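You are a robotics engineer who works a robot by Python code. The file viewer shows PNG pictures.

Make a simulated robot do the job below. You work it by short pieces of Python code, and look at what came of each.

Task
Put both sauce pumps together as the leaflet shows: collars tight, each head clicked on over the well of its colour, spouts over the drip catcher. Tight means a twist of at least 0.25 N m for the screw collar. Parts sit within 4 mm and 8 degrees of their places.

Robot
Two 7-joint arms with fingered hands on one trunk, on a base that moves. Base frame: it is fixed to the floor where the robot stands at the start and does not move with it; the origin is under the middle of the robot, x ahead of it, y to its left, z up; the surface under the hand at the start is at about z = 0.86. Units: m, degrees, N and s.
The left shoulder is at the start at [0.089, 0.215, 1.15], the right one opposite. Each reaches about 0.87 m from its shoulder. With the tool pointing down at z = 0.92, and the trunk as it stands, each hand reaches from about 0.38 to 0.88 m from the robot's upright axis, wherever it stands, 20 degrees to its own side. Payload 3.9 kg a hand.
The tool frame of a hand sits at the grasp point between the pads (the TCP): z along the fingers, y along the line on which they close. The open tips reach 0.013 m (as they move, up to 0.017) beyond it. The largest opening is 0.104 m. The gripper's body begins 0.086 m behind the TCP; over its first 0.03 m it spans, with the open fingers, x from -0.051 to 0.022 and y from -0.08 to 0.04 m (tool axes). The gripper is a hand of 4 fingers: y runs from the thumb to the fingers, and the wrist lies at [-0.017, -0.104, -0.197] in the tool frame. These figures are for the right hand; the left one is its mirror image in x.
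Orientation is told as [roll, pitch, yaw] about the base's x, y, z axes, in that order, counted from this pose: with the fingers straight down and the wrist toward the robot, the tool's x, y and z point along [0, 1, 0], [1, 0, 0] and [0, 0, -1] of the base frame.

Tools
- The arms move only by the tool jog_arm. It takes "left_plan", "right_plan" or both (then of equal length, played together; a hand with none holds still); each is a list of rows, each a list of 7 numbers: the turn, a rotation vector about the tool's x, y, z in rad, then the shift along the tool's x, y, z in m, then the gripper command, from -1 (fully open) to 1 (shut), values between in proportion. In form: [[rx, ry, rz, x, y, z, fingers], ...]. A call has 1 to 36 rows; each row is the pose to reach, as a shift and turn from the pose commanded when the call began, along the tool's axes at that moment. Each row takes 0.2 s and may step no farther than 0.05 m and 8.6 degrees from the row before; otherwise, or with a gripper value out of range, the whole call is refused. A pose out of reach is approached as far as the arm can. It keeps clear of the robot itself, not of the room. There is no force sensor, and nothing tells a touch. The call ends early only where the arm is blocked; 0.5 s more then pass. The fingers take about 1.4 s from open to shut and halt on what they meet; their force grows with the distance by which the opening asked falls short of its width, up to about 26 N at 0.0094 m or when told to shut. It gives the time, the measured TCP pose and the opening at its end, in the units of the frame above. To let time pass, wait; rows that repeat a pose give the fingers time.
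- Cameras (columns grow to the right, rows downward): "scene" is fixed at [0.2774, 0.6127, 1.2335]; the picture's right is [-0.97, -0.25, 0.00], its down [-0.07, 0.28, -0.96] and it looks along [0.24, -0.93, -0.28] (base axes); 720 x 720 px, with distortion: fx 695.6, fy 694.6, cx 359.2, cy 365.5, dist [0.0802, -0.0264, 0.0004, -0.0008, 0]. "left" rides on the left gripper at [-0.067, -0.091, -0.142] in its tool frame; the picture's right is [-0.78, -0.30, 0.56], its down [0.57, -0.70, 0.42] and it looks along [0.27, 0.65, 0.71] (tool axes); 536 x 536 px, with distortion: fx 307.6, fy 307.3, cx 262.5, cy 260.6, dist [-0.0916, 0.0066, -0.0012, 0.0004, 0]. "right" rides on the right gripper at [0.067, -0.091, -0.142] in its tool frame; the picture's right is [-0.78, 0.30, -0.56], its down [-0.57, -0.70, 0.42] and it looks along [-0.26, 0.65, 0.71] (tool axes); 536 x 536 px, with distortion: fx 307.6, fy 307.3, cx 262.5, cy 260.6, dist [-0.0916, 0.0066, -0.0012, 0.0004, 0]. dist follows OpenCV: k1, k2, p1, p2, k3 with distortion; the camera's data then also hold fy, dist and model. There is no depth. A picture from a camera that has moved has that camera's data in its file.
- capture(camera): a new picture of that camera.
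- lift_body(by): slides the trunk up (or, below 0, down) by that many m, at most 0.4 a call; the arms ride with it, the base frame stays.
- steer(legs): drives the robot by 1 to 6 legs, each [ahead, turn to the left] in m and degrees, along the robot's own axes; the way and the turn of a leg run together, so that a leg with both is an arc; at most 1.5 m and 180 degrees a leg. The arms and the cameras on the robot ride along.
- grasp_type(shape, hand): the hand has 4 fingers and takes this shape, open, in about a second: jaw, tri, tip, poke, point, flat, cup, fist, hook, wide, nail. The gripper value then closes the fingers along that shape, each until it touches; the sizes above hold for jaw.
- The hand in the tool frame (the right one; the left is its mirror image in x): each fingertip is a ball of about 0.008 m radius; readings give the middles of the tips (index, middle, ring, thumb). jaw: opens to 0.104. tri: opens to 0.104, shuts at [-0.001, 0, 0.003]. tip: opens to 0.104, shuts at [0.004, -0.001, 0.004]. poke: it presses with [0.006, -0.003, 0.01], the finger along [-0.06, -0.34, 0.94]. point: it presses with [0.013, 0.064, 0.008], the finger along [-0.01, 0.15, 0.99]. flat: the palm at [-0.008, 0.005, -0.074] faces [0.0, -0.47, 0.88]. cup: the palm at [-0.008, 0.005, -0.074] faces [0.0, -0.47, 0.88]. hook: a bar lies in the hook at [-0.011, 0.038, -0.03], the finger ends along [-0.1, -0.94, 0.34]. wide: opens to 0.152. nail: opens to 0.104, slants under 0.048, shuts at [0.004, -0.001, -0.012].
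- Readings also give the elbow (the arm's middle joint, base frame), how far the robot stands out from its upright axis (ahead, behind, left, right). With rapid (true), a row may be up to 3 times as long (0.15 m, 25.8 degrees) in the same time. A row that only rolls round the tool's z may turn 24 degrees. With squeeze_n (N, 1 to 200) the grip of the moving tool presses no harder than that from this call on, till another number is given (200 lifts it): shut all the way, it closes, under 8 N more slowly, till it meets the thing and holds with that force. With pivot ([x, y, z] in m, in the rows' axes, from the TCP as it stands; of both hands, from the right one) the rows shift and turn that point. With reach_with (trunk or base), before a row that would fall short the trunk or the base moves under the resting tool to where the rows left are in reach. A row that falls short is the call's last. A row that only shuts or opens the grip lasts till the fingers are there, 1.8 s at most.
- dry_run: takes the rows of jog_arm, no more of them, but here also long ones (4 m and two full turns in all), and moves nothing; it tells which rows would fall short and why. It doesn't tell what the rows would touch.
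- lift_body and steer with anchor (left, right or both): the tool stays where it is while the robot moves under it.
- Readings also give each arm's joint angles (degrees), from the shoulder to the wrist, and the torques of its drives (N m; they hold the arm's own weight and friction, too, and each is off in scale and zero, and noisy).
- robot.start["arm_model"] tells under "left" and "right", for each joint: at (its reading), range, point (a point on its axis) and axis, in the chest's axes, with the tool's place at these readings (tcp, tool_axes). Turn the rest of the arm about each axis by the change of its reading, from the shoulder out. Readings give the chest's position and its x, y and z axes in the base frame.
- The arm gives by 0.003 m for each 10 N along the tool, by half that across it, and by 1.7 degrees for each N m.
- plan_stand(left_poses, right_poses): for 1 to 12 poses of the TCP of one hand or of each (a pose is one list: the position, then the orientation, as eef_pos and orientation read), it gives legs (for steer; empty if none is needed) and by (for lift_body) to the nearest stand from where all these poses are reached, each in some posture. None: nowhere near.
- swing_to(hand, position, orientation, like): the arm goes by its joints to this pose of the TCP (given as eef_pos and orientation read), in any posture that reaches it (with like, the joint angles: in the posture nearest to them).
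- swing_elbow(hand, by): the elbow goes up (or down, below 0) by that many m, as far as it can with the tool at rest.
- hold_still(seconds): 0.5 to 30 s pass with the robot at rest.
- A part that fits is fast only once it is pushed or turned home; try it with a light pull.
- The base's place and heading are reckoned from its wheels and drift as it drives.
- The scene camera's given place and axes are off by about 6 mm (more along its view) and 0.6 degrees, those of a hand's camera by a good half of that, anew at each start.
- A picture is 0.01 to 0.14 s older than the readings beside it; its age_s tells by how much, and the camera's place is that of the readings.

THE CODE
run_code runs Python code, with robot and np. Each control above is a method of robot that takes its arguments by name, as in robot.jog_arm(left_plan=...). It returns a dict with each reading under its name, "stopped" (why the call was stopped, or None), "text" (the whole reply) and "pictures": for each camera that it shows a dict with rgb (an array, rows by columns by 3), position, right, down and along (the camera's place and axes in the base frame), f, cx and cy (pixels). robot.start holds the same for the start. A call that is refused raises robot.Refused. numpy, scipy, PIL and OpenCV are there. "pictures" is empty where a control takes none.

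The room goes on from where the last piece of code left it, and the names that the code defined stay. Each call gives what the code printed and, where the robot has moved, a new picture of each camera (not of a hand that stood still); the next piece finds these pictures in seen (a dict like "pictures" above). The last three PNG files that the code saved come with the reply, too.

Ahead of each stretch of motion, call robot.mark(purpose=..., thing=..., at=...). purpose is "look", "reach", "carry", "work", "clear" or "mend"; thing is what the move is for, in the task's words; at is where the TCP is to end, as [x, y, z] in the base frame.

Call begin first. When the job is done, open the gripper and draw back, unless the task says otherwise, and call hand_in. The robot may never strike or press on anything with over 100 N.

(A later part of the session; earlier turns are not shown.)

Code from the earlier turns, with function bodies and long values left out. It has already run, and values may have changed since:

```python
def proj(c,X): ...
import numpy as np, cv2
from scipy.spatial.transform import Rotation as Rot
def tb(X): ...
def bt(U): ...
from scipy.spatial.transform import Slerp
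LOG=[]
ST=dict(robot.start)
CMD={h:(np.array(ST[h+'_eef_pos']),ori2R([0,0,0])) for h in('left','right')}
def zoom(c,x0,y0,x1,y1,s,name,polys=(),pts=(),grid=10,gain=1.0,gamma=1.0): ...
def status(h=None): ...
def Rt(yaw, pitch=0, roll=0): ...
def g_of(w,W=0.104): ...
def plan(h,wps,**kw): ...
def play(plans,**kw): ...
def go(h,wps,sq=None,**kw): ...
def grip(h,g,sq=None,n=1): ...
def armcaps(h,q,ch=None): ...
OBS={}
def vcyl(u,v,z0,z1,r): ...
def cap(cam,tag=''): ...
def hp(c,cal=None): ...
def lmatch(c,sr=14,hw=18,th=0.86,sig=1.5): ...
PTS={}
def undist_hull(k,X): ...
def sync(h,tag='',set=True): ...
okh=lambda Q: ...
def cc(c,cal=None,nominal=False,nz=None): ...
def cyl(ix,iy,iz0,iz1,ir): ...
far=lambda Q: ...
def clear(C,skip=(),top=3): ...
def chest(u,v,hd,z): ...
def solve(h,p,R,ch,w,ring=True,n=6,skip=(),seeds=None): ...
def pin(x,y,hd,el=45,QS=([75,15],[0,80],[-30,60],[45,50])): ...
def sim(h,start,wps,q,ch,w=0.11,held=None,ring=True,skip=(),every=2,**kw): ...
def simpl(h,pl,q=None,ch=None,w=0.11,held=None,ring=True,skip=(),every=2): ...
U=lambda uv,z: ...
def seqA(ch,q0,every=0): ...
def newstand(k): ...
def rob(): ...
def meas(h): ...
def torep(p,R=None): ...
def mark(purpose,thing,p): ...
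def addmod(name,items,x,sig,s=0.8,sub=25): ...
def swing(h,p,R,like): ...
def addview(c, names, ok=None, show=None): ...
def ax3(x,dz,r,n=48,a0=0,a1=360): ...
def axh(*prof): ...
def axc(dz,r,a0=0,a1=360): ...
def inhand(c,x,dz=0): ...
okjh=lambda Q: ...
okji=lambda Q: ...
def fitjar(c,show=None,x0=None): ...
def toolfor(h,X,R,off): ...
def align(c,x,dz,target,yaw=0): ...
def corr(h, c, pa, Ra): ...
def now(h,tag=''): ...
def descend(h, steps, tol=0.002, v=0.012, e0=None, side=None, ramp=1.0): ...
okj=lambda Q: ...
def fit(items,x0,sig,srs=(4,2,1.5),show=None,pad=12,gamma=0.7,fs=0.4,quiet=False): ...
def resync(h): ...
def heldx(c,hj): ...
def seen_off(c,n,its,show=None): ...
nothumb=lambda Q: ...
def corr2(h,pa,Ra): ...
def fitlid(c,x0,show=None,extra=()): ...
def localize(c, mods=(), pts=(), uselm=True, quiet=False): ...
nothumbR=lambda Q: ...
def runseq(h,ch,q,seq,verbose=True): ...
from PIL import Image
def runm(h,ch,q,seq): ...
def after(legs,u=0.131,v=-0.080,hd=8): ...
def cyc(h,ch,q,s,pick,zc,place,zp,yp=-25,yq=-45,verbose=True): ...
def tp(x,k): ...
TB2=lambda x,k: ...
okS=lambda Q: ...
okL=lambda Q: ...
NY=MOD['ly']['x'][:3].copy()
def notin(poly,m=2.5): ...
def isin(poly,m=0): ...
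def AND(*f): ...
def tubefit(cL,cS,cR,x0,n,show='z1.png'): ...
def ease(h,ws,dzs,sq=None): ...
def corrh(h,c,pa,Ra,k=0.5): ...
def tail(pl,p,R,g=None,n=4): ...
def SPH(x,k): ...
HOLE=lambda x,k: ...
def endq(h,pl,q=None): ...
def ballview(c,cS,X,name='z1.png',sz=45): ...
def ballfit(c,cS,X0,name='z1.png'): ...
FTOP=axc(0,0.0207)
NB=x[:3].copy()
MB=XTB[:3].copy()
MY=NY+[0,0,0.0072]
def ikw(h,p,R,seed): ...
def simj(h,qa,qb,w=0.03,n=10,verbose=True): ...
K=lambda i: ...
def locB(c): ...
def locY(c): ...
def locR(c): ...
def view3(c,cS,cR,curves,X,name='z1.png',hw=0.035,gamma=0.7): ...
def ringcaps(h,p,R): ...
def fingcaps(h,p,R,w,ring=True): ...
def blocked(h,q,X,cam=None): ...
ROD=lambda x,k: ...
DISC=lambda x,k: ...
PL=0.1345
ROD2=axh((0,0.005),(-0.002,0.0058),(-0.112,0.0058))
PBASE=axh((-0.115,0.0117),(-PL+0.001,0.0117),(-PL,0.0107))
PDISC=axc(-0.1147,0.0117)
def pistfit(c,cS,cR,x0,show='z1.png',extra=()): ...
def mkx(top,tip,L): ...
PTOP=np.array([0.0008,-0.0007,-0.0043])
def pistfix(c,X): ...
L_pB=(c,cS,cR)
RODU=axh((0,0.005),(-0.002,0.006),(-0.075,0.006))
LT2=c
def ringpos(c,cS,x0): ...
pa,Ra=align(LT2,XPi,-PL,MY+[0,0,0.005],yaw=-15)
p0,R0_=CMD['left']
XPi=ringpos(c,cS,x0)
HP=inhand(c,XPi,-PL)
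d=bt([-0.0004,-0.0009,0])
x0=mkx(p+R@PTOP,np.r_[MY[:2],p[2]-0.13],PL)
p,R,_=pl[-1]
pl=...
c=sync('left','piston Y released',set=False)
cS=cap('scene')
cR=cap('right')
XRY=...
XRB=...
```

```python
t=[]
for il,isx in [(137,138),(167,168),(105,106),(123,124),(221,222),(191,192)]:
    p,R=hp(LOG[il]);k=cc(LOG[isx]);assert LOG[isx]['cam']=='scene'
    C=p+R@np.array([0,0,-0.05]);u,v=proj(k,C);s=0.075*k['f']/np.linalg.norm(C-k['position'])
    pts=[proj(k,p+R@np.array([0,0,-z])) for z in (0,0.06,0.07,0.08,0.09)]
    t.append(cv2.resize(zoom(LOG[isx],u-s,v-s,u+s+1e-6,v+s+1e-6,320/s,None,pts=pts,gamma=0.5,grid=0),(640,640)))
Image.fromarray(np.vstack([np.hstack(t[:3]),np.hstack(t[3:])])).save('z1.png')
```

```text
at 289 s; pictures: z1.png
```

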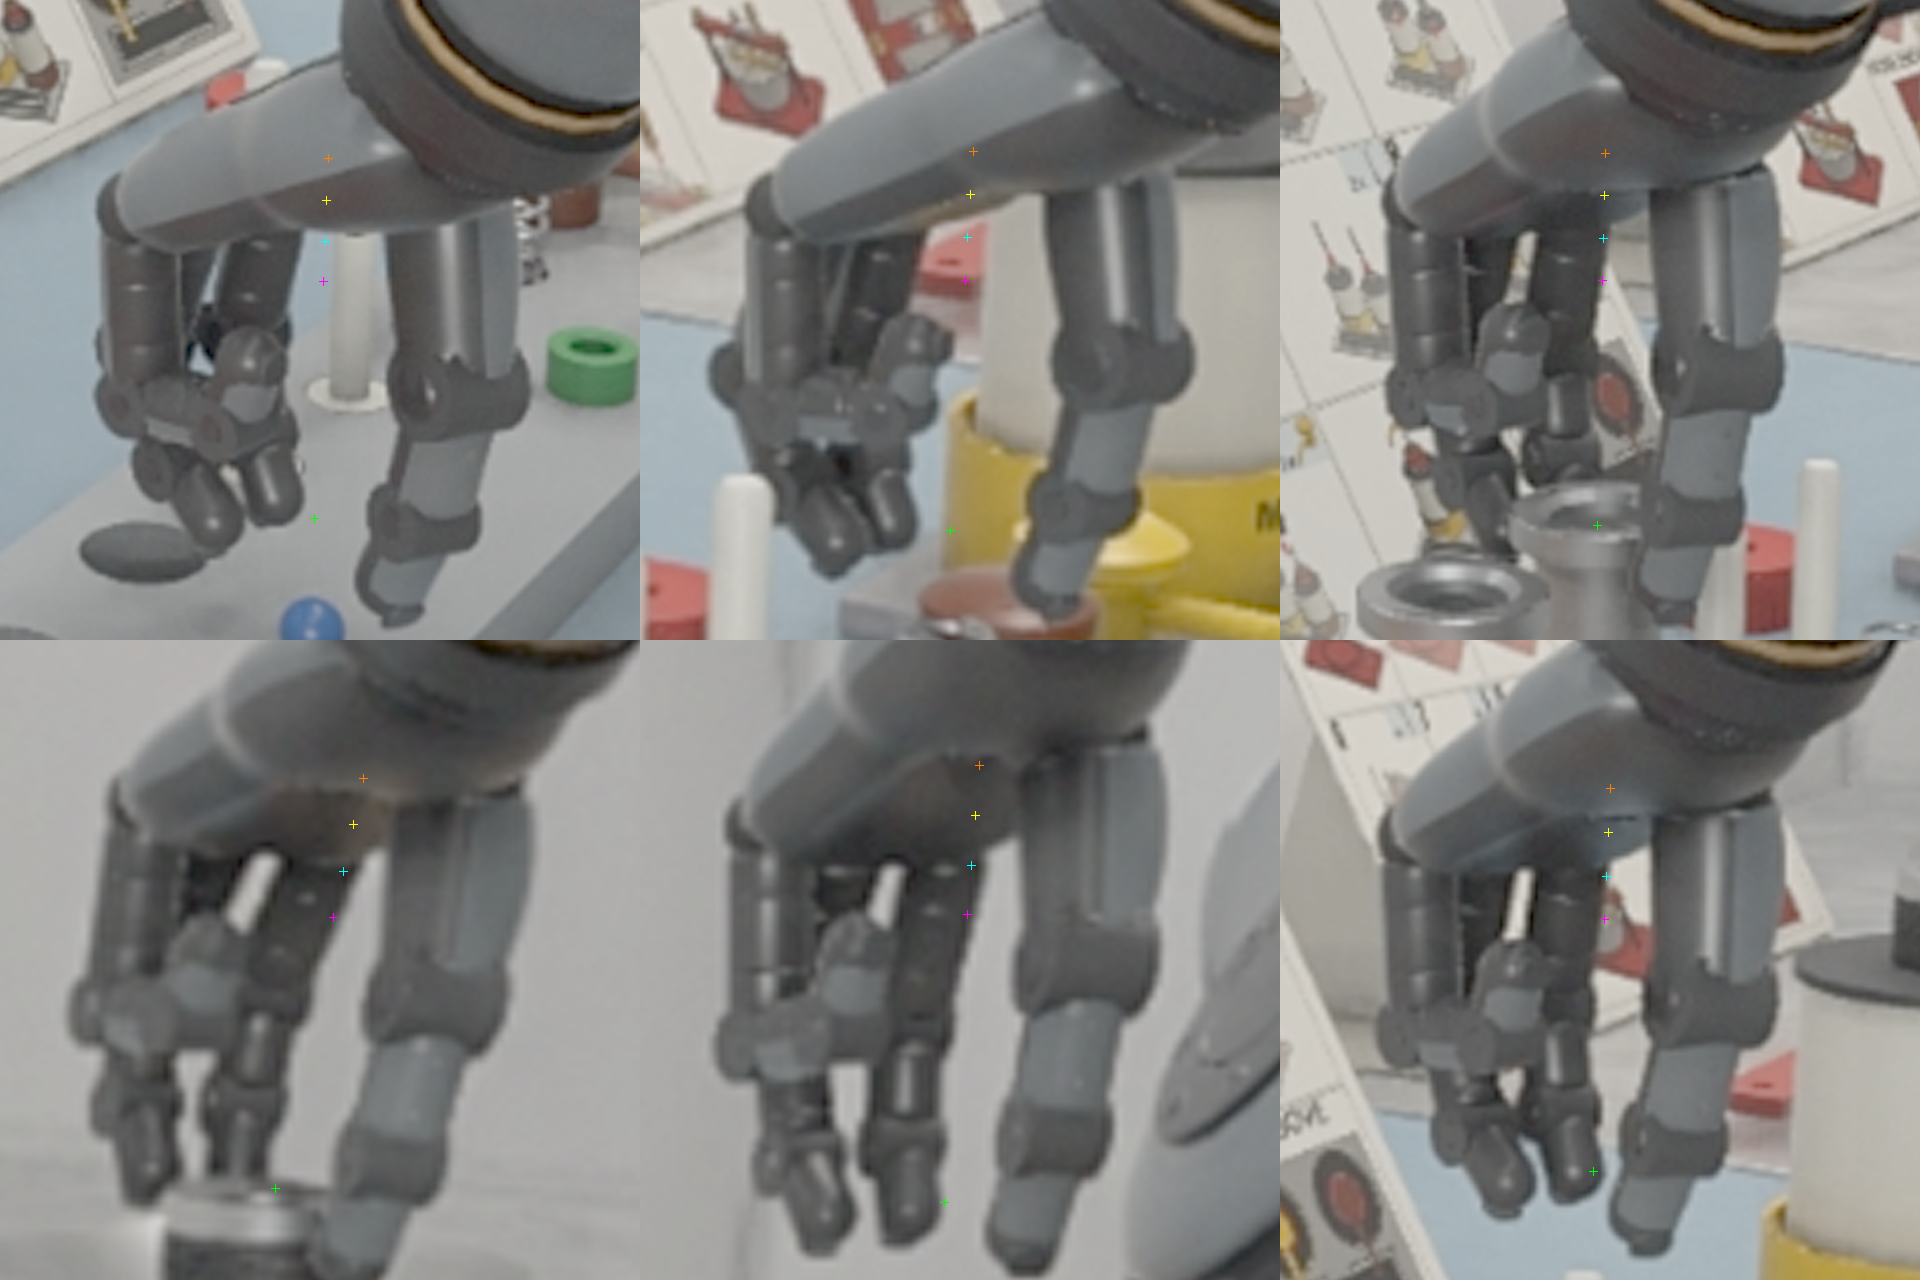

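```python
ch=rob()
def sweep(h,X,z,y0,ys,seed,verbose=True):
    q,e=ikw(h,np.r_[X[:2],z],Rt(y0),seed)
    for y in ys:
        q,e=ikw(h,np.r_[X[:2],z],Rt(y),q)
        if verbose and y%20==0:
            C=armcaps(h,q);print('  ',y,np.round(q),round(e,4),np.round(tb(C[1][1]),2),clear(C[:5]+C[6:8],top=1))
    return q
print('left brown');q=sweep('left',MB,1.046,-45,range(-45,81,5),[58,2,-57,60,26,-60,42]);q=sweep('left',MB,1.046,-45,range(-45,-181,-5),[58,2,-57,60,26,-60,42])
print('left yellow');q=sweep('left',MY,1.046,-40,range(-40,81,5),[33,13,-43,92,13,-73,35]);q=sweep('left',MY,1.046,-40,range(-40,-181,-5),[33,13,-43,92,13,-73,35])
```

```text
left brown
   -40 [ 57.   1. -58.  58.  22. -60.  48.] 0.0 [ 0.21 -0.09  1.25] [(0.047, 'wrist', 'rodB')]
   -20 [ 59.  -5. -58.  50.  13. -69.  68.] 0.0 [ 0.19 -0.11  1.26] [(0.047, 'wrist', 'rodB')]
   0 [ 65. -15. -57.  34.  12. -75.  86.] 0.0 [ 0.16 -0.16  1.28] [(0.047, 'wrist', 'rodB')]
   20 [  88.  -20. -117.   22.   84.  -71.  110.] 0.0107 [ 0.15 -0.19  1.34] [(0.052, 'wrist', 'rodB')]
   40 [  88.  -20. -113.   22.   86.  -80.  125.] 0.0372 [ 0.15 -0.19  1.34] [(0.061, 'wrist', 'rodB')]
   60 [  88.  -20. -108.   18.   89.  -89.  139.] 0.067 [ 0.14 -0.2   1.35] [(0.068, 'wrist', 'rodB')]
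   80 [ 88. -20. -99.  18.  90. -95. 154.] 0.0888 [ 0.14 -0.2   1.35] [(0.078, 'wrist', 'rodB')]
   -60 [ 58.   5. -57.  59.  38. -53.  23.] 0.0001 [ 0.22 -0.07  1.26] [(0.047, 'wrist', 'rodB')]
   -80 [ 63.   5. -56.  53.  59. -51.  -9.] 0.0001 [ 0.23 -0.08  1.28] [(0.047, 'wrist', 'rodB')]
   -100 [ 74.  -5. -49.  26.  82. -56. -50.] 0.0002 [ 0.21 -0.14  1.33] [(0.047, 'wrist', 'rodB')]
   -120 [ 79.  -8. -49.  15.  93. -65. -75.] 0.0291 [ 0.2  -0.16  1.35] [(0.05, 'wrist', 'rodB')]
   -140 [ 79.  -8. -48.  15.  92. -75. -91.] 0.0565 [ 0.2  -0.16  1.35] [(0.053, 'wrist', 'rodY')]
   -160 [  80.   -8.  -50.   15.   92.  -84. -106.] 0.0811 [ 0.2  -0.16  1.35] [(0.056, 'wrist', 'rodY')]
   -180 [  82.  -10.  -55.   15.   92.  -91. -122.] 0.1011 [ 0.19 -0.17  1.36] [(0.063, 'wrist', 'rodY')]
left yellow
   -40 [ 32.  14. -43.  91.  12. -72.  35.] 0.0 [0.18 0.03 1.17] [(0.047, 'wrist', 'rodY')]
   -20 [ 32.   8. -44.  87.  -2. -80.  54.] 0.0 [0.16 0.   1.17] [(0.047, 'wrist', 'rodY')]
   0 [ 34.   1. -43.  79. -11. -89.  71.] 0.0 [ 0.15 -0.03  1.17] [(0.047, 'wrist', 'rodY')]
   20 [ 38.  -6. -41.  69. -16. -98.  87.] 0.0 [ 0.15 -0.07  1.19] [(0.047, 'wrist', 'rodY')]
   40 [  45.  -13.  -36.   55.  -17. -105.  104.] 0.0 [ 0.14 -0.11  1.21] [(0.047, 'wrist', 'rodY')]
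   60 [  55.  -18.  -28.   37.  -13. -109.  122.] 0.0001 [ 0.15 -0.15  1.25] [(0.047, 'wrist', 'rodY')]
   80 [  81.  -13.  -90.   21.   76. -103.  150.] 0.0013 [ 0.17 -0.17  1.33] [(0.047, 'wrist', 'rodY')]
   -40 [ 32.  14. -43.  91.  12. -72.  35.] 0.0 [0.18 0.03 1.17] [(0.047, 'wrist', 'rodY')]
   -60 [ 35.  19. -43.  91.  30. -66.  14.] 0.0 [0.2  0.05 1.19] [(0.047, 'wrist', 'rodY')]
   -80 [ 40.  22. -42.  88.  49. -64. -10.] 0.0 [0.22 0.05 1.21] [(0.047, 'wrist', 'rodY')]
   -100 [ 46.  22. -42.  80.  67. -68. -35.] 0.0 [0.24 0.03 1.23] [(0.047, 'wrist', 'rodY')]
   -120 [ 53.  19. -42.  67.  80. -76. -59.] 0.0 [0.25 0.   1.26] [(0.047, 'wrist', 'rodY')]
   -140 [ 63.  12. -43.  48.  87. -86. -83.] 0.0002 [ 0.25 -0.05  1.29] [(0.047, 'wrist', 'rodY')]
   -160 [  75.    1.  -48.   21.   91.  -94. -110.] 0.0085 [ 0.23 -0.12  1.34] [(0.045, 'wrist', 'rodY')]
   -180 [  80.   -4.  -54.   13.   91. -101. -129.] 0.0274 [ 0.21 -0.14  1.35] [(0.041, 'wrist', 'rodY')]
at 289 s; pictures: none, as the robot has not moved
```

```python
CH=lambda x,k:undist_hull(k,np.vstack([ax3(x,0,x[5]-0.0008),ax3(x,-0.0008,x[5]),ax3(x,-x[6],x[5])]));CHOLE=lambda x,k:proj(k,ax3(x,0,x[7],40))
RED=[-1,0.5,0.5]
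XC={}
for n,ids in (('collarR',(167,181,191,213,221,214,222)),('collarL',(126,127,196,222))):
    its=[]
    for i in ids:
        x0=np.r_[PTS[n]['X'],0,0,0.026,0.0235,0.007]
        if (n,i) in (('collarR',214),):continue
        ok=(lambda Q:Q[:,1]<305) if (n=='collarL' and i in(126,)) else (lambda Q:Q[:,1]<312) if (n=='collarL' and i==127) else None
        its+=[(LOG[i],CH,dict(chan=RED,pol=1,th=4,ok=ok))]
        if LOG[i]['cam']!='scene':its+=[(LOG[i],CHOLE,dict(pol=-1,th=3))]
    XC[n]=x=fit(its,x0,[.002,.002,.002,0,0,.001,.001,.001],srs=(2.5,1.5),show=f'z_{n}.png');print(n,tb(x[:3]))
```

```text
fit [ 0.3952 -0.3946  0.8837  0.      0.      0.028   0.0226  0.0062] sd [0.1 0.1 0.1 0.1 0.1 0. ] [(167, 115, 0.3, 0.0), (167, 21, 0.25, -0.03), (181, 104, 0.26, 0.05), (181, 19, 0.23, 0.2), (191, 94, 0.3, 0.15), (191, 17, 0.24, -0.11), (213, 95, 0.39, -0.02), (213, 17, 0.25, 0.21), (221, 88, 0.32, -0.12), (221, 18, 0.26, -0.26), (222, 73, 0.47, 0.45)]
collarR [ 0.5088 -0.2304  0.8837]
fit [ 0.4992 -0.0388  0.8834  0.      0.      0.0283  0.0222  0.0063] sd [0.1 0.1 0.1 0.1 0.2 0.1] [(126, 63, 0.32, 0.14), (126, 20, 0.25, 0.09), (127, 70, 0.3, 0.04), (127, 20, 0.34, 0.02), (196, 105, 0.34, -0.15), (196, 20, 0.15, 0.01), (222, 108, 0.61, 0.48)]
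collarL [0.4809 0.1393 0.8834]
at 289 s; pictures: z_collarR.png, z_collarL.png
```

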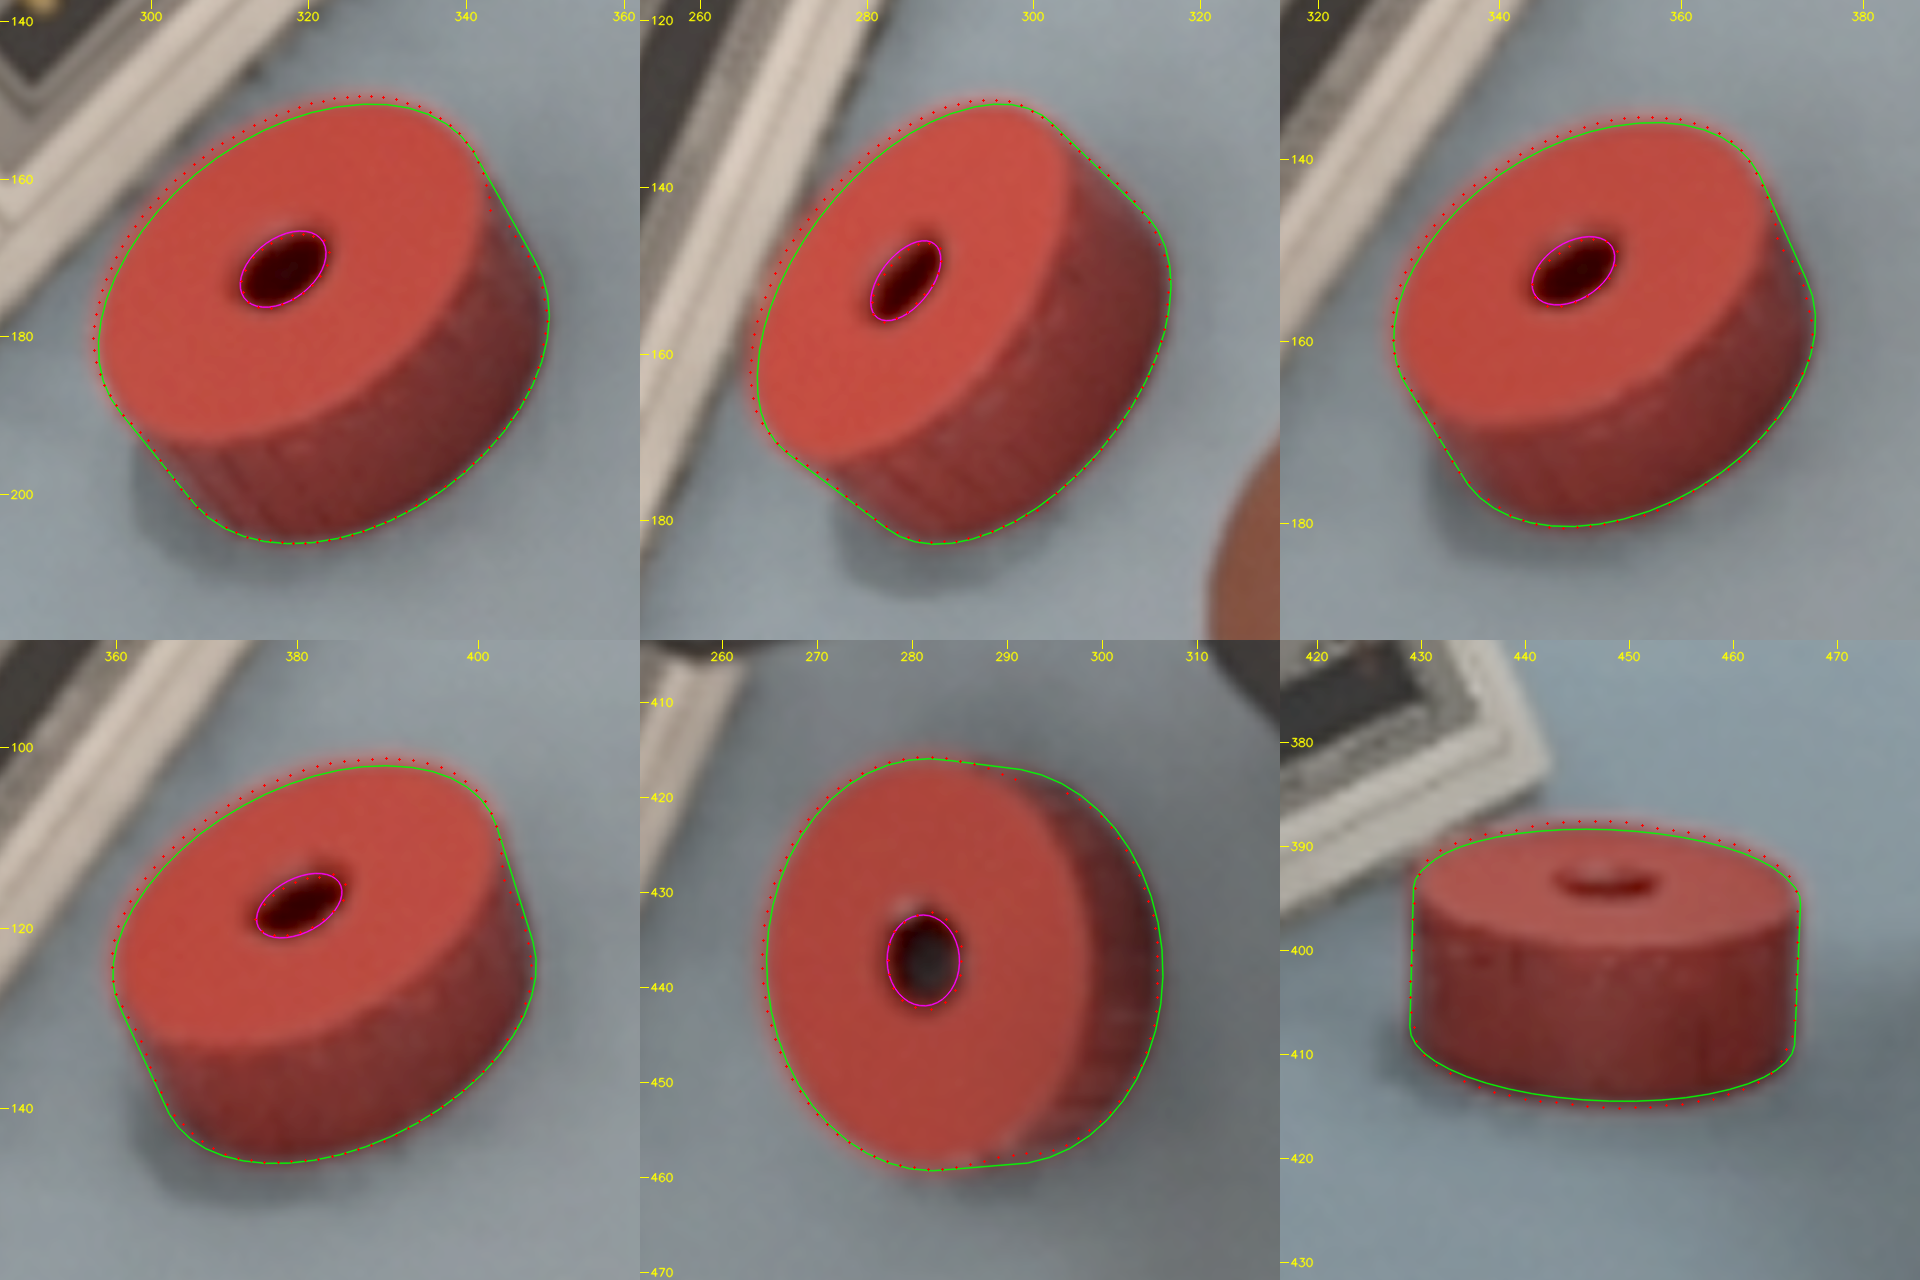

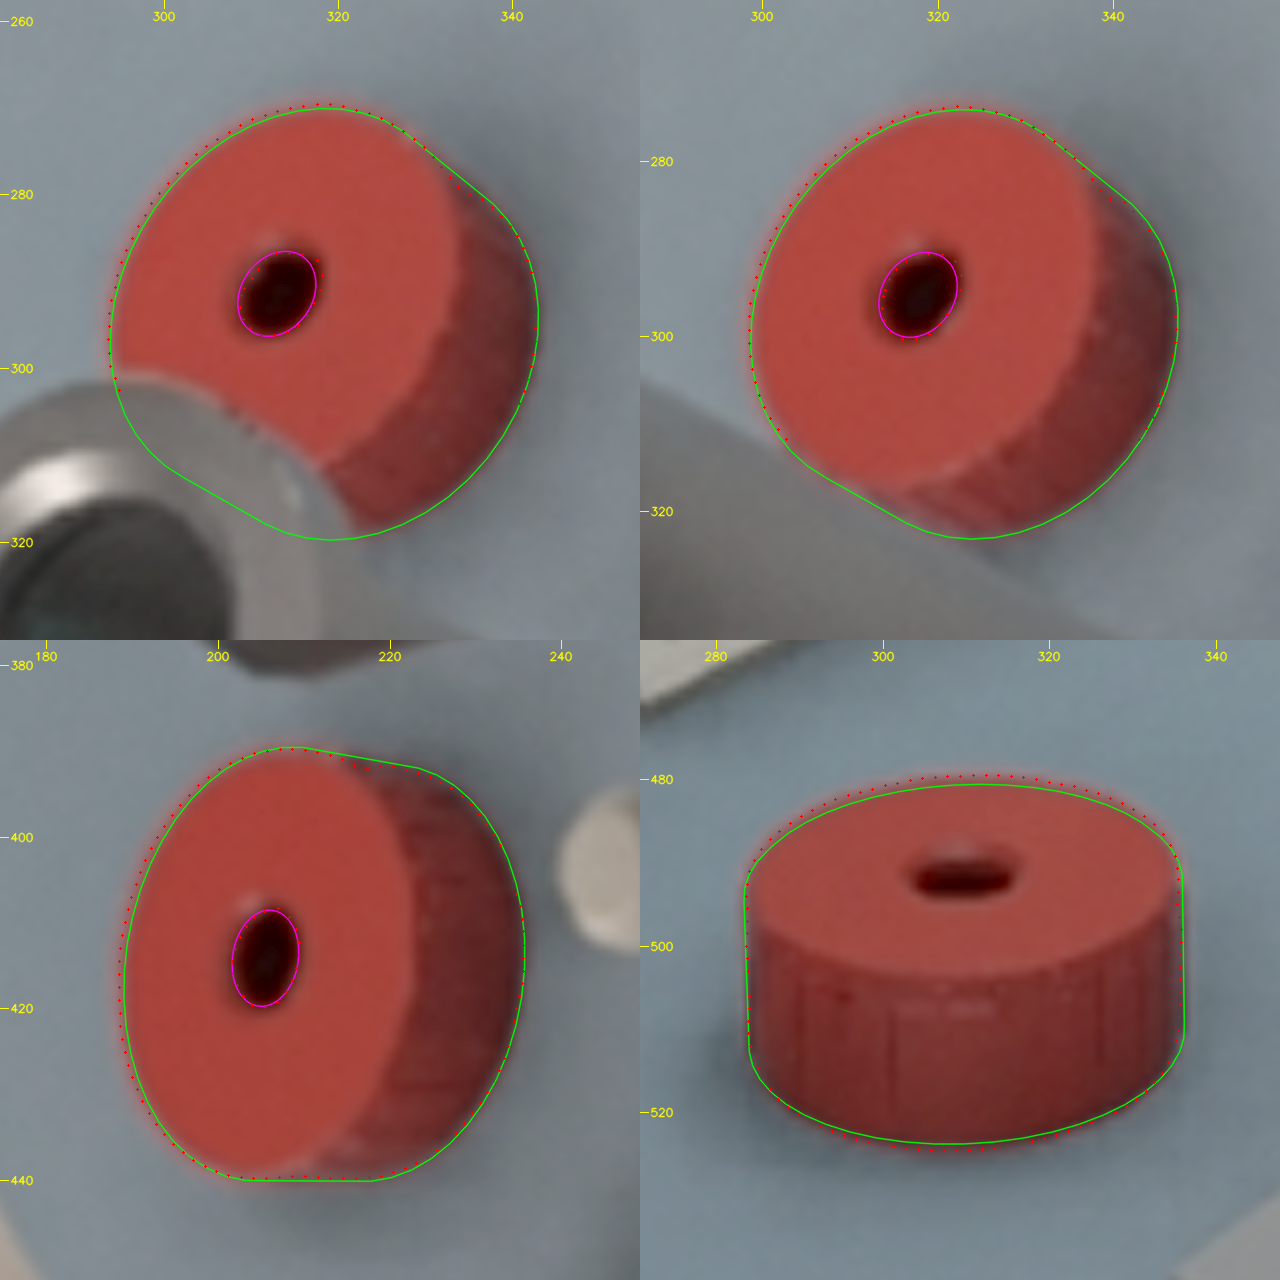

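```python
CR=0.0277;CHT=0.0235
COL=axh((0,CR-0.0004),(-0.0006,CR),(-CHT,CR));CTOP=axc(-0.0002,CR-0.0003);CHO=axc(-0.0008,0.0064)
XCR=np.r_[XC['collarR'][:2],0.8844,0,0];XCL=np.r_[XC['collarL'][:2],0.8844,0,0]
Rc_=Rt(-25);OFFC=np.array([0.001,-0.002,0])
hov=toolfor('left',np.r_[XCR[:2],0.915],Rc_,OFFC);p0,R0_=CMD['left']
pl=plan('left',[(bt([0.47,-0.25,1.15]),Rt(-32),g_of(0.06)),(hov+[0,0,0.11],Rc_,g_of(0.072)),(hov+[0,0,0.01],Rc_)],v=0.042,blend=0.05,ramp=2)
pl=tail(pl,hov,Rc_,n=2)
q,s=simpl('left',pl,w=0.072,ring=False,every=2)
q,s=sim('left',s,[(hov-[0,0,0.033],)],q,rob(),w=0.072,ring=False,every=0)
```

```text
[ 0.412 -0.346  1.159] [ 38.  13. -35. 100.  16. -87.  33.] 0.0001 [0.2  0.01 1.19] [(0.042, 'thumbtip', 'rodY'), (0.043, 'fing', 'rodY')]
   [ 0.447 -0.288  1.153] [ 35.  18. -30. 102.  17. -87.  31.] 0.0 [0.2  0.04 1.19] [(0.065, 'fing', 'rodY'), (0.077, 'thumbtip', 'rodY')]
   [ 0.48  -0.247  1.115] [ 31.  21. -28.  99.  16. -81.  30.] 0.0 [0.19 0.07 1.18] [(0.112, 'fing', 'rodY'), (0.115, 'thumbtip', 'rodY')]
   [ 0.503 -0.235  1.042] [ 28.  20. -30.  89.  12. -71.  33.] 0.0 [0.18 0.07 1.17] [(0.091, 'thumbtip', 'lidY'), (0.095, 'thumbtip', 'jarY')]
   [ 0.51  -0.232  0.964] [ 27.  18. -33.  77.   9. -59.  35.] 0.0 [0.17 0.06 1.16] [(0.051, 'fing', 'leaflet'), (0.058, 'fing', 'leaflet')]
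   [ 0.51  -0.232  0.925] [ 27.  16. -34.  70.   7. -52.  36.] 0.0 [0.16 0.05 1.16] [(0.031, 'fing', 'leaflet'), (0.038, 'fing', 'leaflet')]
   [ 0.51  -0.232  0.915] [ 27.  15. -34.  68.   7. -51.  36.] 0.0001 [0.16 0.05 1.16] [(0.026, 'fing', 'leaflet'), (0.034, 'fing', 'leaflet')]
worst (0.026, 'fing', 'leaflet', 12) emax 0.0002 q [ 27.  15. -34.  68.   7. -51.  36.]
worst (0.011, 'fing', 'leaflet', 2) emax 0.0002 q [ 28.  14. -36.  61.   6. -45.  38.]
at 289 s; pictures: none, as the robot has not moved
```

```python
Rc_=Rt(-38);hov=toolfor('left',np.r_[XCR[:2],0.915],Rc_,OFFC)
pl=plan('left',[(bt([0.47,-0.25,1.15]),Rt(-38),g_of(0.06)),(hov+[0,0,0.11],Rc_,g_of(0.069)),(hov+[0,0,0.01],Rc_)],v=0.042,blend=0.05,ramp=2)
pl=tail(pl,hov,Rc_,n=2)
q,s=simpl('left',pl,w=0.069,ring=False,every=0)
q,s=sim('left',s,[(hov-[0,0,0.033],)],q,rob(),w=0.069,ring=False,every=0)
mark('reach','red collar',hov);play({'left':pl})
c=sync('left','over collarR',set=False);lmatch(c);localize(c);status('left');LT=c;cS=cap('scene')
view3(c,cS,None,[(COL,XCR),(CHO,XCR)],XCR[:3]+[0,0,0.005],hw=0.06);p,R=hp(c);print(np.round(tb(p-hov)*1e3,1))
```

```text
worst (0.03, 'fing', 'leaflet', 12) emax 0.0001 q [ 27.  17. -33.  69.  19. -48.  17.]
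worst (0.014, 'fing', 'leaflet', 2) emax 0.0002 q [ 28.  15. -34.  62.  19. -42.  17.]
left #224 true [ 0.3939 -0.3968  0.9141] tb [ 0.5083 -0.2328  0.9141] ori [ -0.35   0.02 -58.9 ] err [-1.5  0.1 -0.9] [-0.16  0.31 -0.3 ] w 0.0663
  loc #224 [ 0.4  0.9  1.  -0.  -0.8  0.9] lm 14 []
left p [ 0.3947 -0.3952  0.9131] tb [ 0.5085 -0.2311  0.9131] ori [-0.3, 0.0, -58.5] w 0.0663 err mm [-0.7  1.6 -1.9] deg [-0.13  0.25 -0.05]
   q [26.9, 17.3, -32.9, 69.3, 19.3, -47.6, 17.1] elb [0.173 0.067 1.163] tq [16.72, 1.43, 5.12, 8.14, -1.18, 0.81, 0.22]
   t 291.9 stopped None chest [-0.1742, -0.0564, 1.4026] [-0.1751, -0.056, -41.4]
[-1.4  0.5  0.1]
at 292 s; pictures: scene, left, z1.png
```

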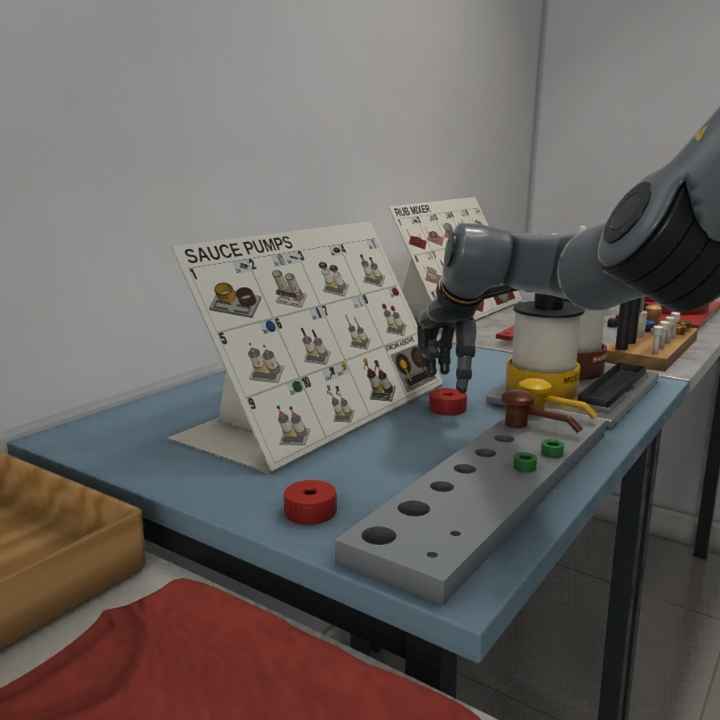

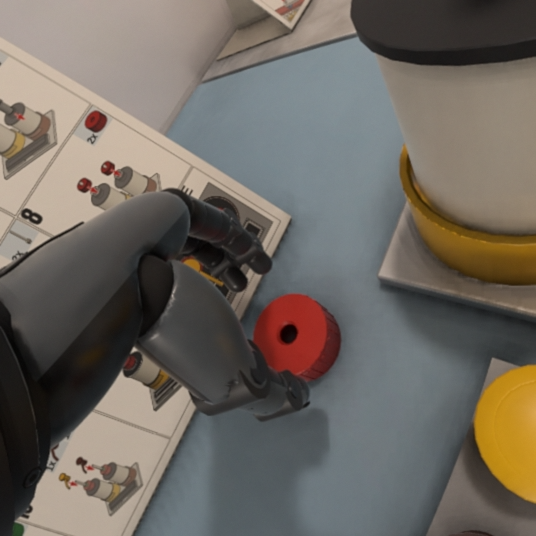

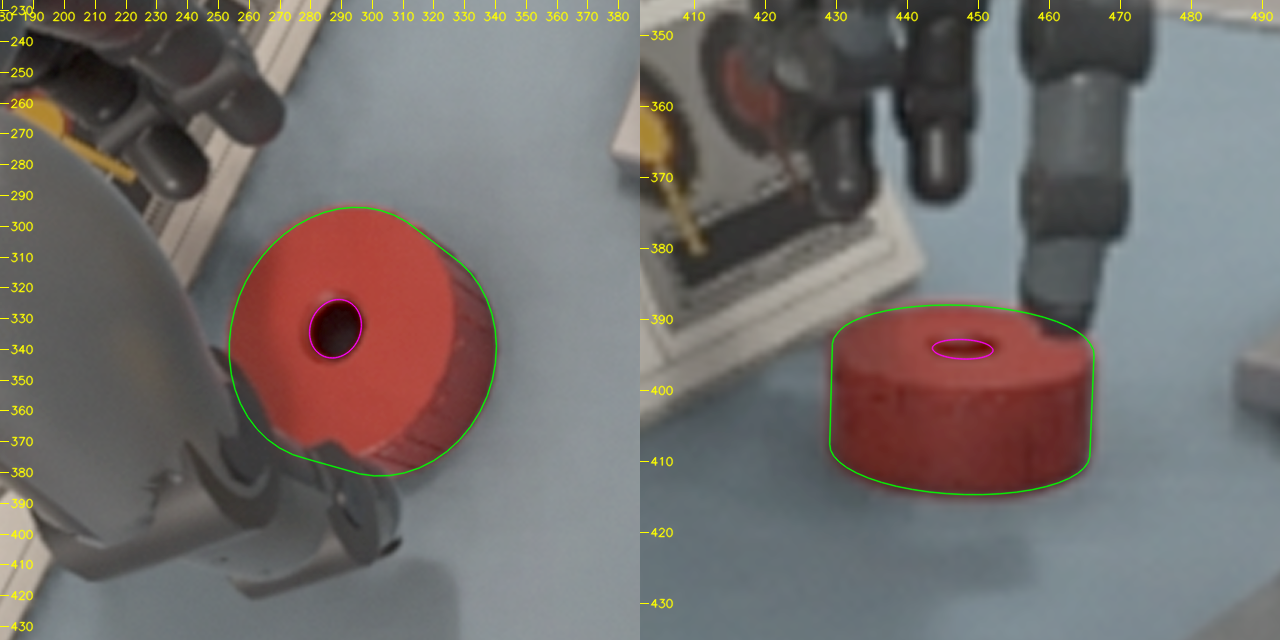

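```python
L224=LT
pg=toolfor('left',np.r_[XCR[:2],0.882],Rc_,[0.001,-0.001,0]);pc,Rc=corrh('left',LT,pg,Rc_,0.5)
pl=plan('left',[(pc+[0,0,0.004],Rc)],v=0.015,ramp=1);pl=tail(pl,pc,Rc,n=2);play({'left':pl})
grip('left',1,sq=8);print(ST['left_width'],np.round(ST['left_fingertips'],4))
mark('carry','red collar',MB+[0,0,0.02])
go('left',[(CMD['left'][0]+[0,0,0.025],)],v=0.008,ramp=1.5)
c=sync('left','collar lifted',set=False);lmatch(c);localize(c);cS=cap('scene');LT2=c;print(np.round(ST['left_fingertips'],4))
def colfit(c,cS,x0,cR=None,show='z1.png',hole=True,sig=(.002,.002,.002,.03,.03)):
    its=[(c,COL,dict(chan=RED,pol=1,th=5,ok=lambda Q:(Q[:,0]>286)&(Q[:,1]<362))),(c,CTOP,dict(chan=[1,0,0],pol=1,th=3,ok=lambda Q:(Q[:,0]>290)&(Q[:,1]<345)&(Q[:,1]>300)))]
    if hole:its.append((c,CHO,dict(pol=-1,th=3)))
    for c_ in (cS,cR):
        if c_ is not None:
            yb=proj(cc(c_),ax3(x0,-0.017,0)[0])[1] if c_['cam']=='scene' else -9;its.append((c_,COL,dict(chan=RED,pol=1,th=5,ok=lambda Q,yb=yb:Q[:,1]>yb)))
    return fit(its,x0,list(sig),srs=(4,2,1.5),show=show)
p,R=hp(c);x0=np.r_[p+R@np.array([0.001,-0.001,-0.0024]),0,0]
XCo=colfit(c,cS,x0);HC=inhand(c,XCo,-CHT)
```

```text
0.0479 [[-0.01    0.032   0.0036]
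 [ 0.0115  0.032   0.0042]
 [ 0.0302 -0.0064 -0.0602]
 [ 0.0009 -0.0323  0.003 ]]
left #226 true [ 0.395  -0.3976  0.9069] tb [ 0.5097 -0.2332  0.9069] ori [  0.09  -0.15 -58.79] err [-0.4 -1.2 -0.1] [-0.16 -0.02 -0.31] w 0.0478
  loc #226 [ 0.2  0.7  1.4  1.1 -1.1  0.5] lm 13 []
[[-0.01    0.032   0.0036]
 [ 0.0102  0.0309  0.0041]
 [ 0.0297 -0.0049 -0.0638]
 [ 0.0009 -0.0323  0.003 ]]
fit [ 0.3955 -0.3957  0.9086 -0.0108 -0.0012] sd [0.1 0.1 0.1 4.5 2.4] [(226, 69, 0.34, 0.15), (226, 31, 0.19, 0.0), (226, 17, 0.47, -0.47), (227, 35, 0.17, 0.17)]
  in hand: top [ 0.9 -0.9 -0.2] tilt deg (tool x,y) [-0.44  0.44] ref [ 0.7 -0.7 23.3]
at 296 s; pictures: scene, left, z1.png
```

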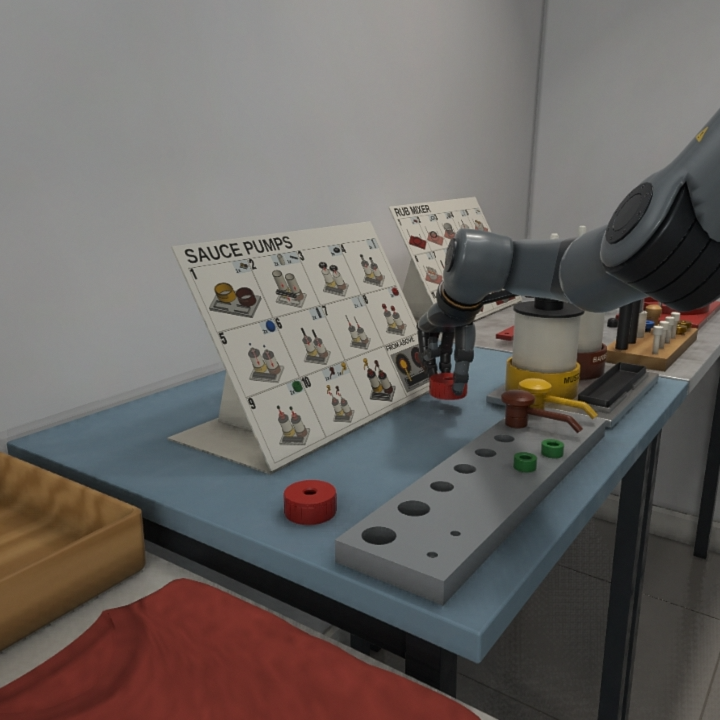

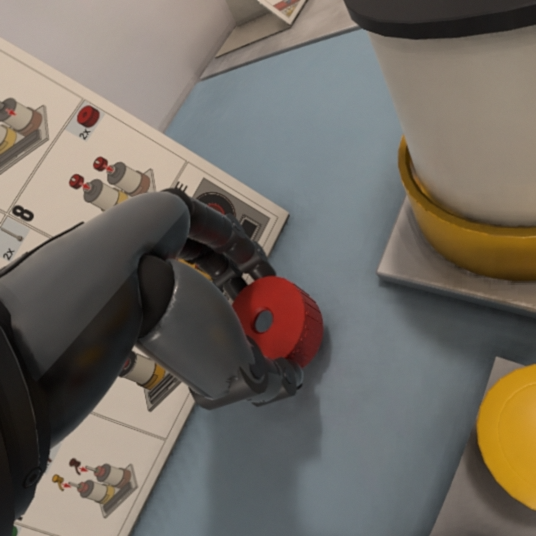

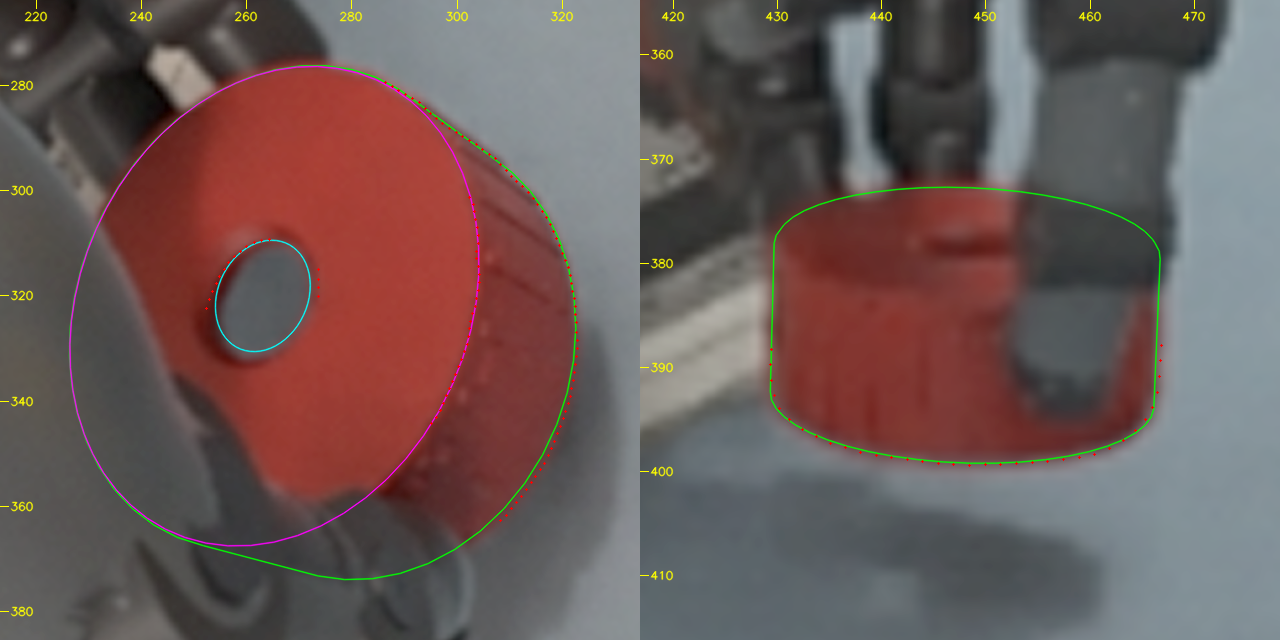

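```python
status()
from PIL import Image
cS=cap('scene','now');cL=cap('left','now');cR=cap('right','now')
for c,n in ((cS,'s'),(cL,'l'),(cR,'r')):
    Image.fromarray(np.asarray(c['rgb']).astype(np.uint8)).save(n+'.png')
print(HC,XCo,XCL,XRB,XRY,NB,NY,MB,MY)
print(OBS)
```

```text
.2256, -0.5137,  1.01  ],
       [ 0.2523, -0.5259,  1.01  ],
       [ 0.2813, -0.5217,  1.01  ],
       [ 0.3034, -0.5025,  1.01  ],
       [ 0.3117, -0.4744,  1.01  ],
       [ 0.2807, -0.4744,  1.01  ],
       [ 0.2774, -0.463 ,  1.01  ],
       [ 0.2684, -0.4553,  1.01  ],
       [ 0.2567, -0.4536,  1.01  ],
       [ 0.2459, -0.4585,  1.01  ],
       [ 0.2395, -0.4685,  1.01  ],
       [ 0.2395, -0.4803,  1.01  ],
       [ 0.2459, -0.4903,  1.01  ],
       [ 0.2567, -0.4952,  1.01  ],
       [ 0.2684, -0.4935,  1.01  ],
       [ 0.2774, -0.4858,  1.01  ],
       [ 0.2807, -0.4744,  1.01  ],
       [ 0.2807, -0.4744,  1.033 ],
       [ 0.2774, -0.463 ,  1.033 ],
       [ 0.2684, -0.4553,  1.033 ],
       [ 0.2567, -0.4536,  1.033 ],
       [ 0.2459, -0.4585,  1.033 ],
       [ 0.2395, -0.4685,  1.033 ],
       [ 0.2395, -0.4803,  1.033 ],
       [ 0.2459, -0.4903,  1.033 ],
       [ 0.2567, -0.4952,  1.033 ],
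       [ 0.2684, -0.4935,  1.033 ],
       [ 0.2774, -0.4858,  1.033 ],
       [ 0.2807, -0.4744,  1.033 ]]), 'lidB': array([[ 0.2633, -0.6004,  1.005 ],
       [ 0.2551, -0.5723,  1.005 ],
       [ 0.2329, -0.5531,  1.005 ],
       [ 0.2039, -0.549 ,  1.005 ],
       [ 0.1773, -0.5611,  1.005 ],
       [ 0.1614, -0.5858,  1.005 ],
       [ 0.1614, -0.6151,  1.005 ],
       [ 0.1773, -0.6397,  1.005 ],
       [ 0.2039, -0.6519,  1.005 ],
       [ 0.2329, -0.6477,  1.005 ],
       [ 0.2551, -0.6286,  1.005 ],
       [ 0.2633, -0.6004,  1.005 ],
       [ 0.2633, -0.6004,  1.01  ],
       [ 0.2551, -0.5723,  1.01  ],
       [ 0.2329, -0.5531,  1.01  ],
       [ 0.2039, -0.549 ,  1.01  ],
       [ 0.1773, -0.5611,  1.01  ],
       [ 0.1614, -0.5858,  1.01  ],
       [ 0.1614, -0.6151,  1.01  ],
       [ 0.1773, -0.6397,  1.01  ],
       [ 0.2039, -0.6519,  1.01  ],
       [ 0.2329, -0.6477,  1.01  ],
       [ 0.2551, -0.6286,  1.01  ],
       [ 0.2633, -0.6004,  1.01  ],
       [ 0.2323, -0.6004,  1.01  ],
       [ 0.229 , -0.5891,  1.01  ],
       [ 0.22  , -0.5813,  1.01  ],
       [ 0.2083, -0.5797,  1.01  ],
       [ 0.1976, -0.5846,  1.01  ],
       [ 0.1912, -0.5945,  1.01  ],
       [ 0.1912, -0.6064,  1.01  ],
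       [ 0.1976, -0.6163,  1.01  ],
       [ 0.2083, -0.6212,  1.01  ],
       [ 0.22  , -0.6195,  1.01  ],
       [ 0.229 , -0.6118,  1.01  ],
       [ 0.2323, -0.6004,  1.01  ],
       [ 0.2323, -0.6004,  1.033 ],
       [ 0.229 , -0.5891,  1.033 ],
       [ 0.22  , -0.5813,  1.033 ],
       [ 0.2083, -0.5797,  1.033 ],
       [ 0.1976, -0.5846,  1.033 ],
       [ 0.1912, -0.5945,  1.033 ],
       [ 0.1912, -0.6064,  1.033 ],
       [ 0.1976, -0.6163,  1.033 ],
       [ 0.2083, -0.6212,  1.033 ],
       [ 0.22  , -0.6195,  1.033 ],
       [ 0.229 , -0.6118,  1.033 ],
       [ 0.2323, -0.6004,  1.033 ]]), 'tubeB': array([[ 0.2335, -0.6025,  1.031 ],
       [ 0.2301, -0.5912,  1.031 ],
       [ 0.2212, -0.5834,  1.031 ],
       [ 0.2095, -0.5818,  1.031 ],
       [ 0.1987, -0.5867,  1.031 ],
       [ 0.1923, -0.5966,  1.031 ],
       [ 0.1923, -0.6085,  1.031 ],
       [ 0.1987, -0.6184,  1.031 ],
       [ 0.2095, -0.6233,  1.031 ],
       [ 0.2212, -0.6216,  1.031 ],
       [ 0.2301, -0.6139,  1.031 ],
       [ 0.2335, -0.6025,  1.031 ],
       [ 0.2335, -0.6025,  1.038 ],
       [ 0.2301, -0.5912,  1.038 ],
       [ 0.2212, -0.5834,  1.038 ],
       [ 0.2095, -0.5818,  1.038 ],
       [ 0.1987, -0.5867,  1.038 ],
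       [ 0.1923, -0.5966,  1.038 ],
       [ 0.1923, -0.6085,  1.038 ],
       [ 0.1987, -0.6184,  1.038 ],
       [ 0.2095, -0.6233,  1.038 ],
       [ 0.2212, -0.6216,  1.038 ],
       [ 0.2301, -0.6139,  1.038 ],
       [ 0.2335, -0.6025,  1.038 ]]), 'tubeY': array([[ 0.278 , -0.4731,  1.031 ],
       [ 0.2747, -0.4618,  1.031 ],
       [ 0.2658, -0.454 ,  1.031 ],
       [ 0.2541, -0.4523,  1.031 ],
       [ 0.2433, -0.4573,  1.031 ],
       [ 0.2369, -0.4672,  1.031 ],
       [ 0.2369, -0.479 ,  1.031 ],
       [ 0.2433, -0.489 ,  1.031 ],
       [ 0.2541, -0.4939,  1.031 ],
       [ 0.2658, -0.4922,  1.031 ],
       [ 0.2747, -0.4845,  1.031 ],
       [ 0.278 , -0.4731,  1.031 ],
       [ 0.278 , -0.4731,  1.038 ],
       [ 0.2747, -0.4618,  1.038 ],
       [ 0.2658, -0.454 ,  1.038 ],
       [ 0.2541, -0.4523,  1.038 ],
       [ 0.2433, -0.4573,  1.038 ],
       [ 0.2369, -0.4672,  1.038 ],
       [ 0.2369, -0.479 ,  1.038 ],
       [ 0.2433, -0.489 ,  1.038 ],
       [ 0.2541, -0.4939,  1.038 ],
       [ 0.2658, -0.4922,  1.038 ],
       [ 0.2747, -0.4845,  1.038 ],
       [ 0.278 , -0.4731,  1.038 ]]), 'rodB': array([[ 0.2197, -0.6015,  1.04  ],
       [ 0.2186, -0.5977,  1.04  ],
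       [ 0.2156, -0.5951,  1.04  ],
       [ 0.2117, -0.5945,  1.04  ],
       [ 0.2081, -0.5962,  1.04  ],
       [ 0.206 , -0.5995,  1.04  ],
       [ 0.206 , -0.6034,  1.04  ],
       [ 0.2081, -0.6067,  1.04  ],
       [ 0.2117, -0.6084,  1.04  ],
       [ 0.2156, -0.6078,  1.04  ],
       [ 0.2186, -0.6052,  1.04  ],
       [ 0.2197, -0.6015,  1.04  ],
       [ 0.2197, -0.6015,  1.0663],
       [ 0.2186, -0.5977,  1.0663],
       [ 0.2156, -0.5951,  1.0663],
       [ 0.2117, -0.5945,  1.0663],
       [ 0.2081, -0.5962,  1.0663],
       [ 0.206 , -0.5995,  1.0663],
       [ 0.206 , -0.6034,  1.0663],
       [ 0.2081, -0.6067,  1.0663],
       [ 0.2117, -0.6084,  1.0663],
       [ 0.2156, -0.6078,  1.0663],
       [ 0.2186, -0.6052,  1.0663],
       [ 0.2197, -0.6015,  1.0663],
       [ 0.2197, -0.6015,  1.0927],
       [ 0.2186, -0.5977,  1.0927],
       [ 0.2156, -0.5951,  1.0927],
       [ 0.2117, -0.5945,  1.0927],
       [ 0.2081, -0.5962,  1.0927],
       [ 0.206 , -0.5995,  1.0927],
       [ 0.206 , -0.6034,  1.0927],
       [ 0.2081, -0.6067,  1.0927],
       [ 0.2117, -0.6084,  1.0927],
       [ 0.2156, -0.6078,  1.0927],
       [ 0.2186, -0.6052,  1.0927],
       [ 0.2197, -0.6015,  1.0927],
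       [ 0.2197, -0.6015,  1.119 ],
       [ 0.2186, -0.5977,  1.119 ],
       [ 0.2156, -0.5951,  1.119 ],
       [ 0.2117, -0.5945,  1.119 ],
       [ 0.2081, -0.5962,  1.119 ],
       [ 0.206 , -0.5995,  1.119 ],
       [ 0.206 , -0.6034,  1.119 ],
       [ 0.2081, -0.6067,  1.119 ],
       [ 0.2117, -0.6084,  1.119 ],
       [ 0.2156, -0.6078,  1.119 ],
       [ 0.2186, -0.6052,  1.119 ],
       [ 0.2197, -0.6015,  1.119 ]]), 'rodY': array([[ 0.264 , -0.4731,  1.04  ],
       [ 0.2629, -0.4693,  1.04  ],
       [ 0.26  , -0.4668,  1.04  ],
       [ 0.2561, -0.4662,  1.04  ],
       [ 0.2525, -0.4678,  1.04  ],
       [ 0.2503, -0.4712,  1.04  ],
       [ 0.2503, -0.4751,  1.04  ],
       [ 0.2525, -0.4784,  1.04  ],
       [ 0.2561, -0.4801,  1.04  ],
       [ 0.26  , -0.4795,  1.04  ],
       [ 0.2629, -0.4769,  1.04  ],
       [ 0.264 , -0.4731,  1.04  ],
       [ 0.264 , -0.4731,  1.0663],
       [ 0.2629, -0.4693,  1.0663],
       [ 0.26  , -0.4668,  1.0663],
       [ 0.2561, -0.4662,  1.0663],
       [ 0.2525, -0.4678,  1.0663],
       [ 0.2503, -0.4712,  1.0663],
       [ 0.2503, -0.4751,  1.0663],
       [ 0.2525, -0.4784,  1.0663],
       [ 0.2561, -0.4801,  1.0663],
       [ 0.26  , -0.4795,  1.0663],
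       [ 0.2629, -0.4769,  1.0663],
       [ 0.264 , -0.4731,  1.0663],
       [ 0.264 , -0.4731,  1.0927],
       [ 0.2629, -0.4693,  1.0927],
       [ 0.26  , -0.4668,  1.0927],
       [ 0.2561, -0.4662,  1.0927],
       [ 0.2525, -0.4678,  1.0927],
       [ 0.2503, -0.4712,  1.0927],
       [ 0.2503, -0.4751,  1.0927],
       [ 0.2525, -0.4784,  1.0927],
       [ 0.2561, -0.4801,  1.0927],
       [ 0.26  , -0.4795,  1.0927],
       [ 0.2629, -0.4769,  1.0927],
       [ 0.264 , -0.4731,  1.0927],
       [ 0.264 , -0.4731,  1.119 ],
       [ 0.2629, -0.4693,  1.119 ],
       [ 0.26  , -0.4668,  1.119 ],
       [ 0.2561, -0.4662,  1.119 ],
       [ 0.2525, -0.4678,  1.119 ],
       [ 0.2503, -0.4712,  1.119 ],
       [ 0.2503, -0.4751,  1.119 ],
       [ 0.2525, -0.4784,  1.119 ],
       [ 0.2561, -0.4801,  1.119 ],
       [ 0.26  , -0.4795,  1.119 ],
       [ 0.2629, -0.4769,  1.119 ],
       [ 0.264 , -0.4731,  1.119 ]])}
at 296 s; pictures: s.png, l.png, r.png
```

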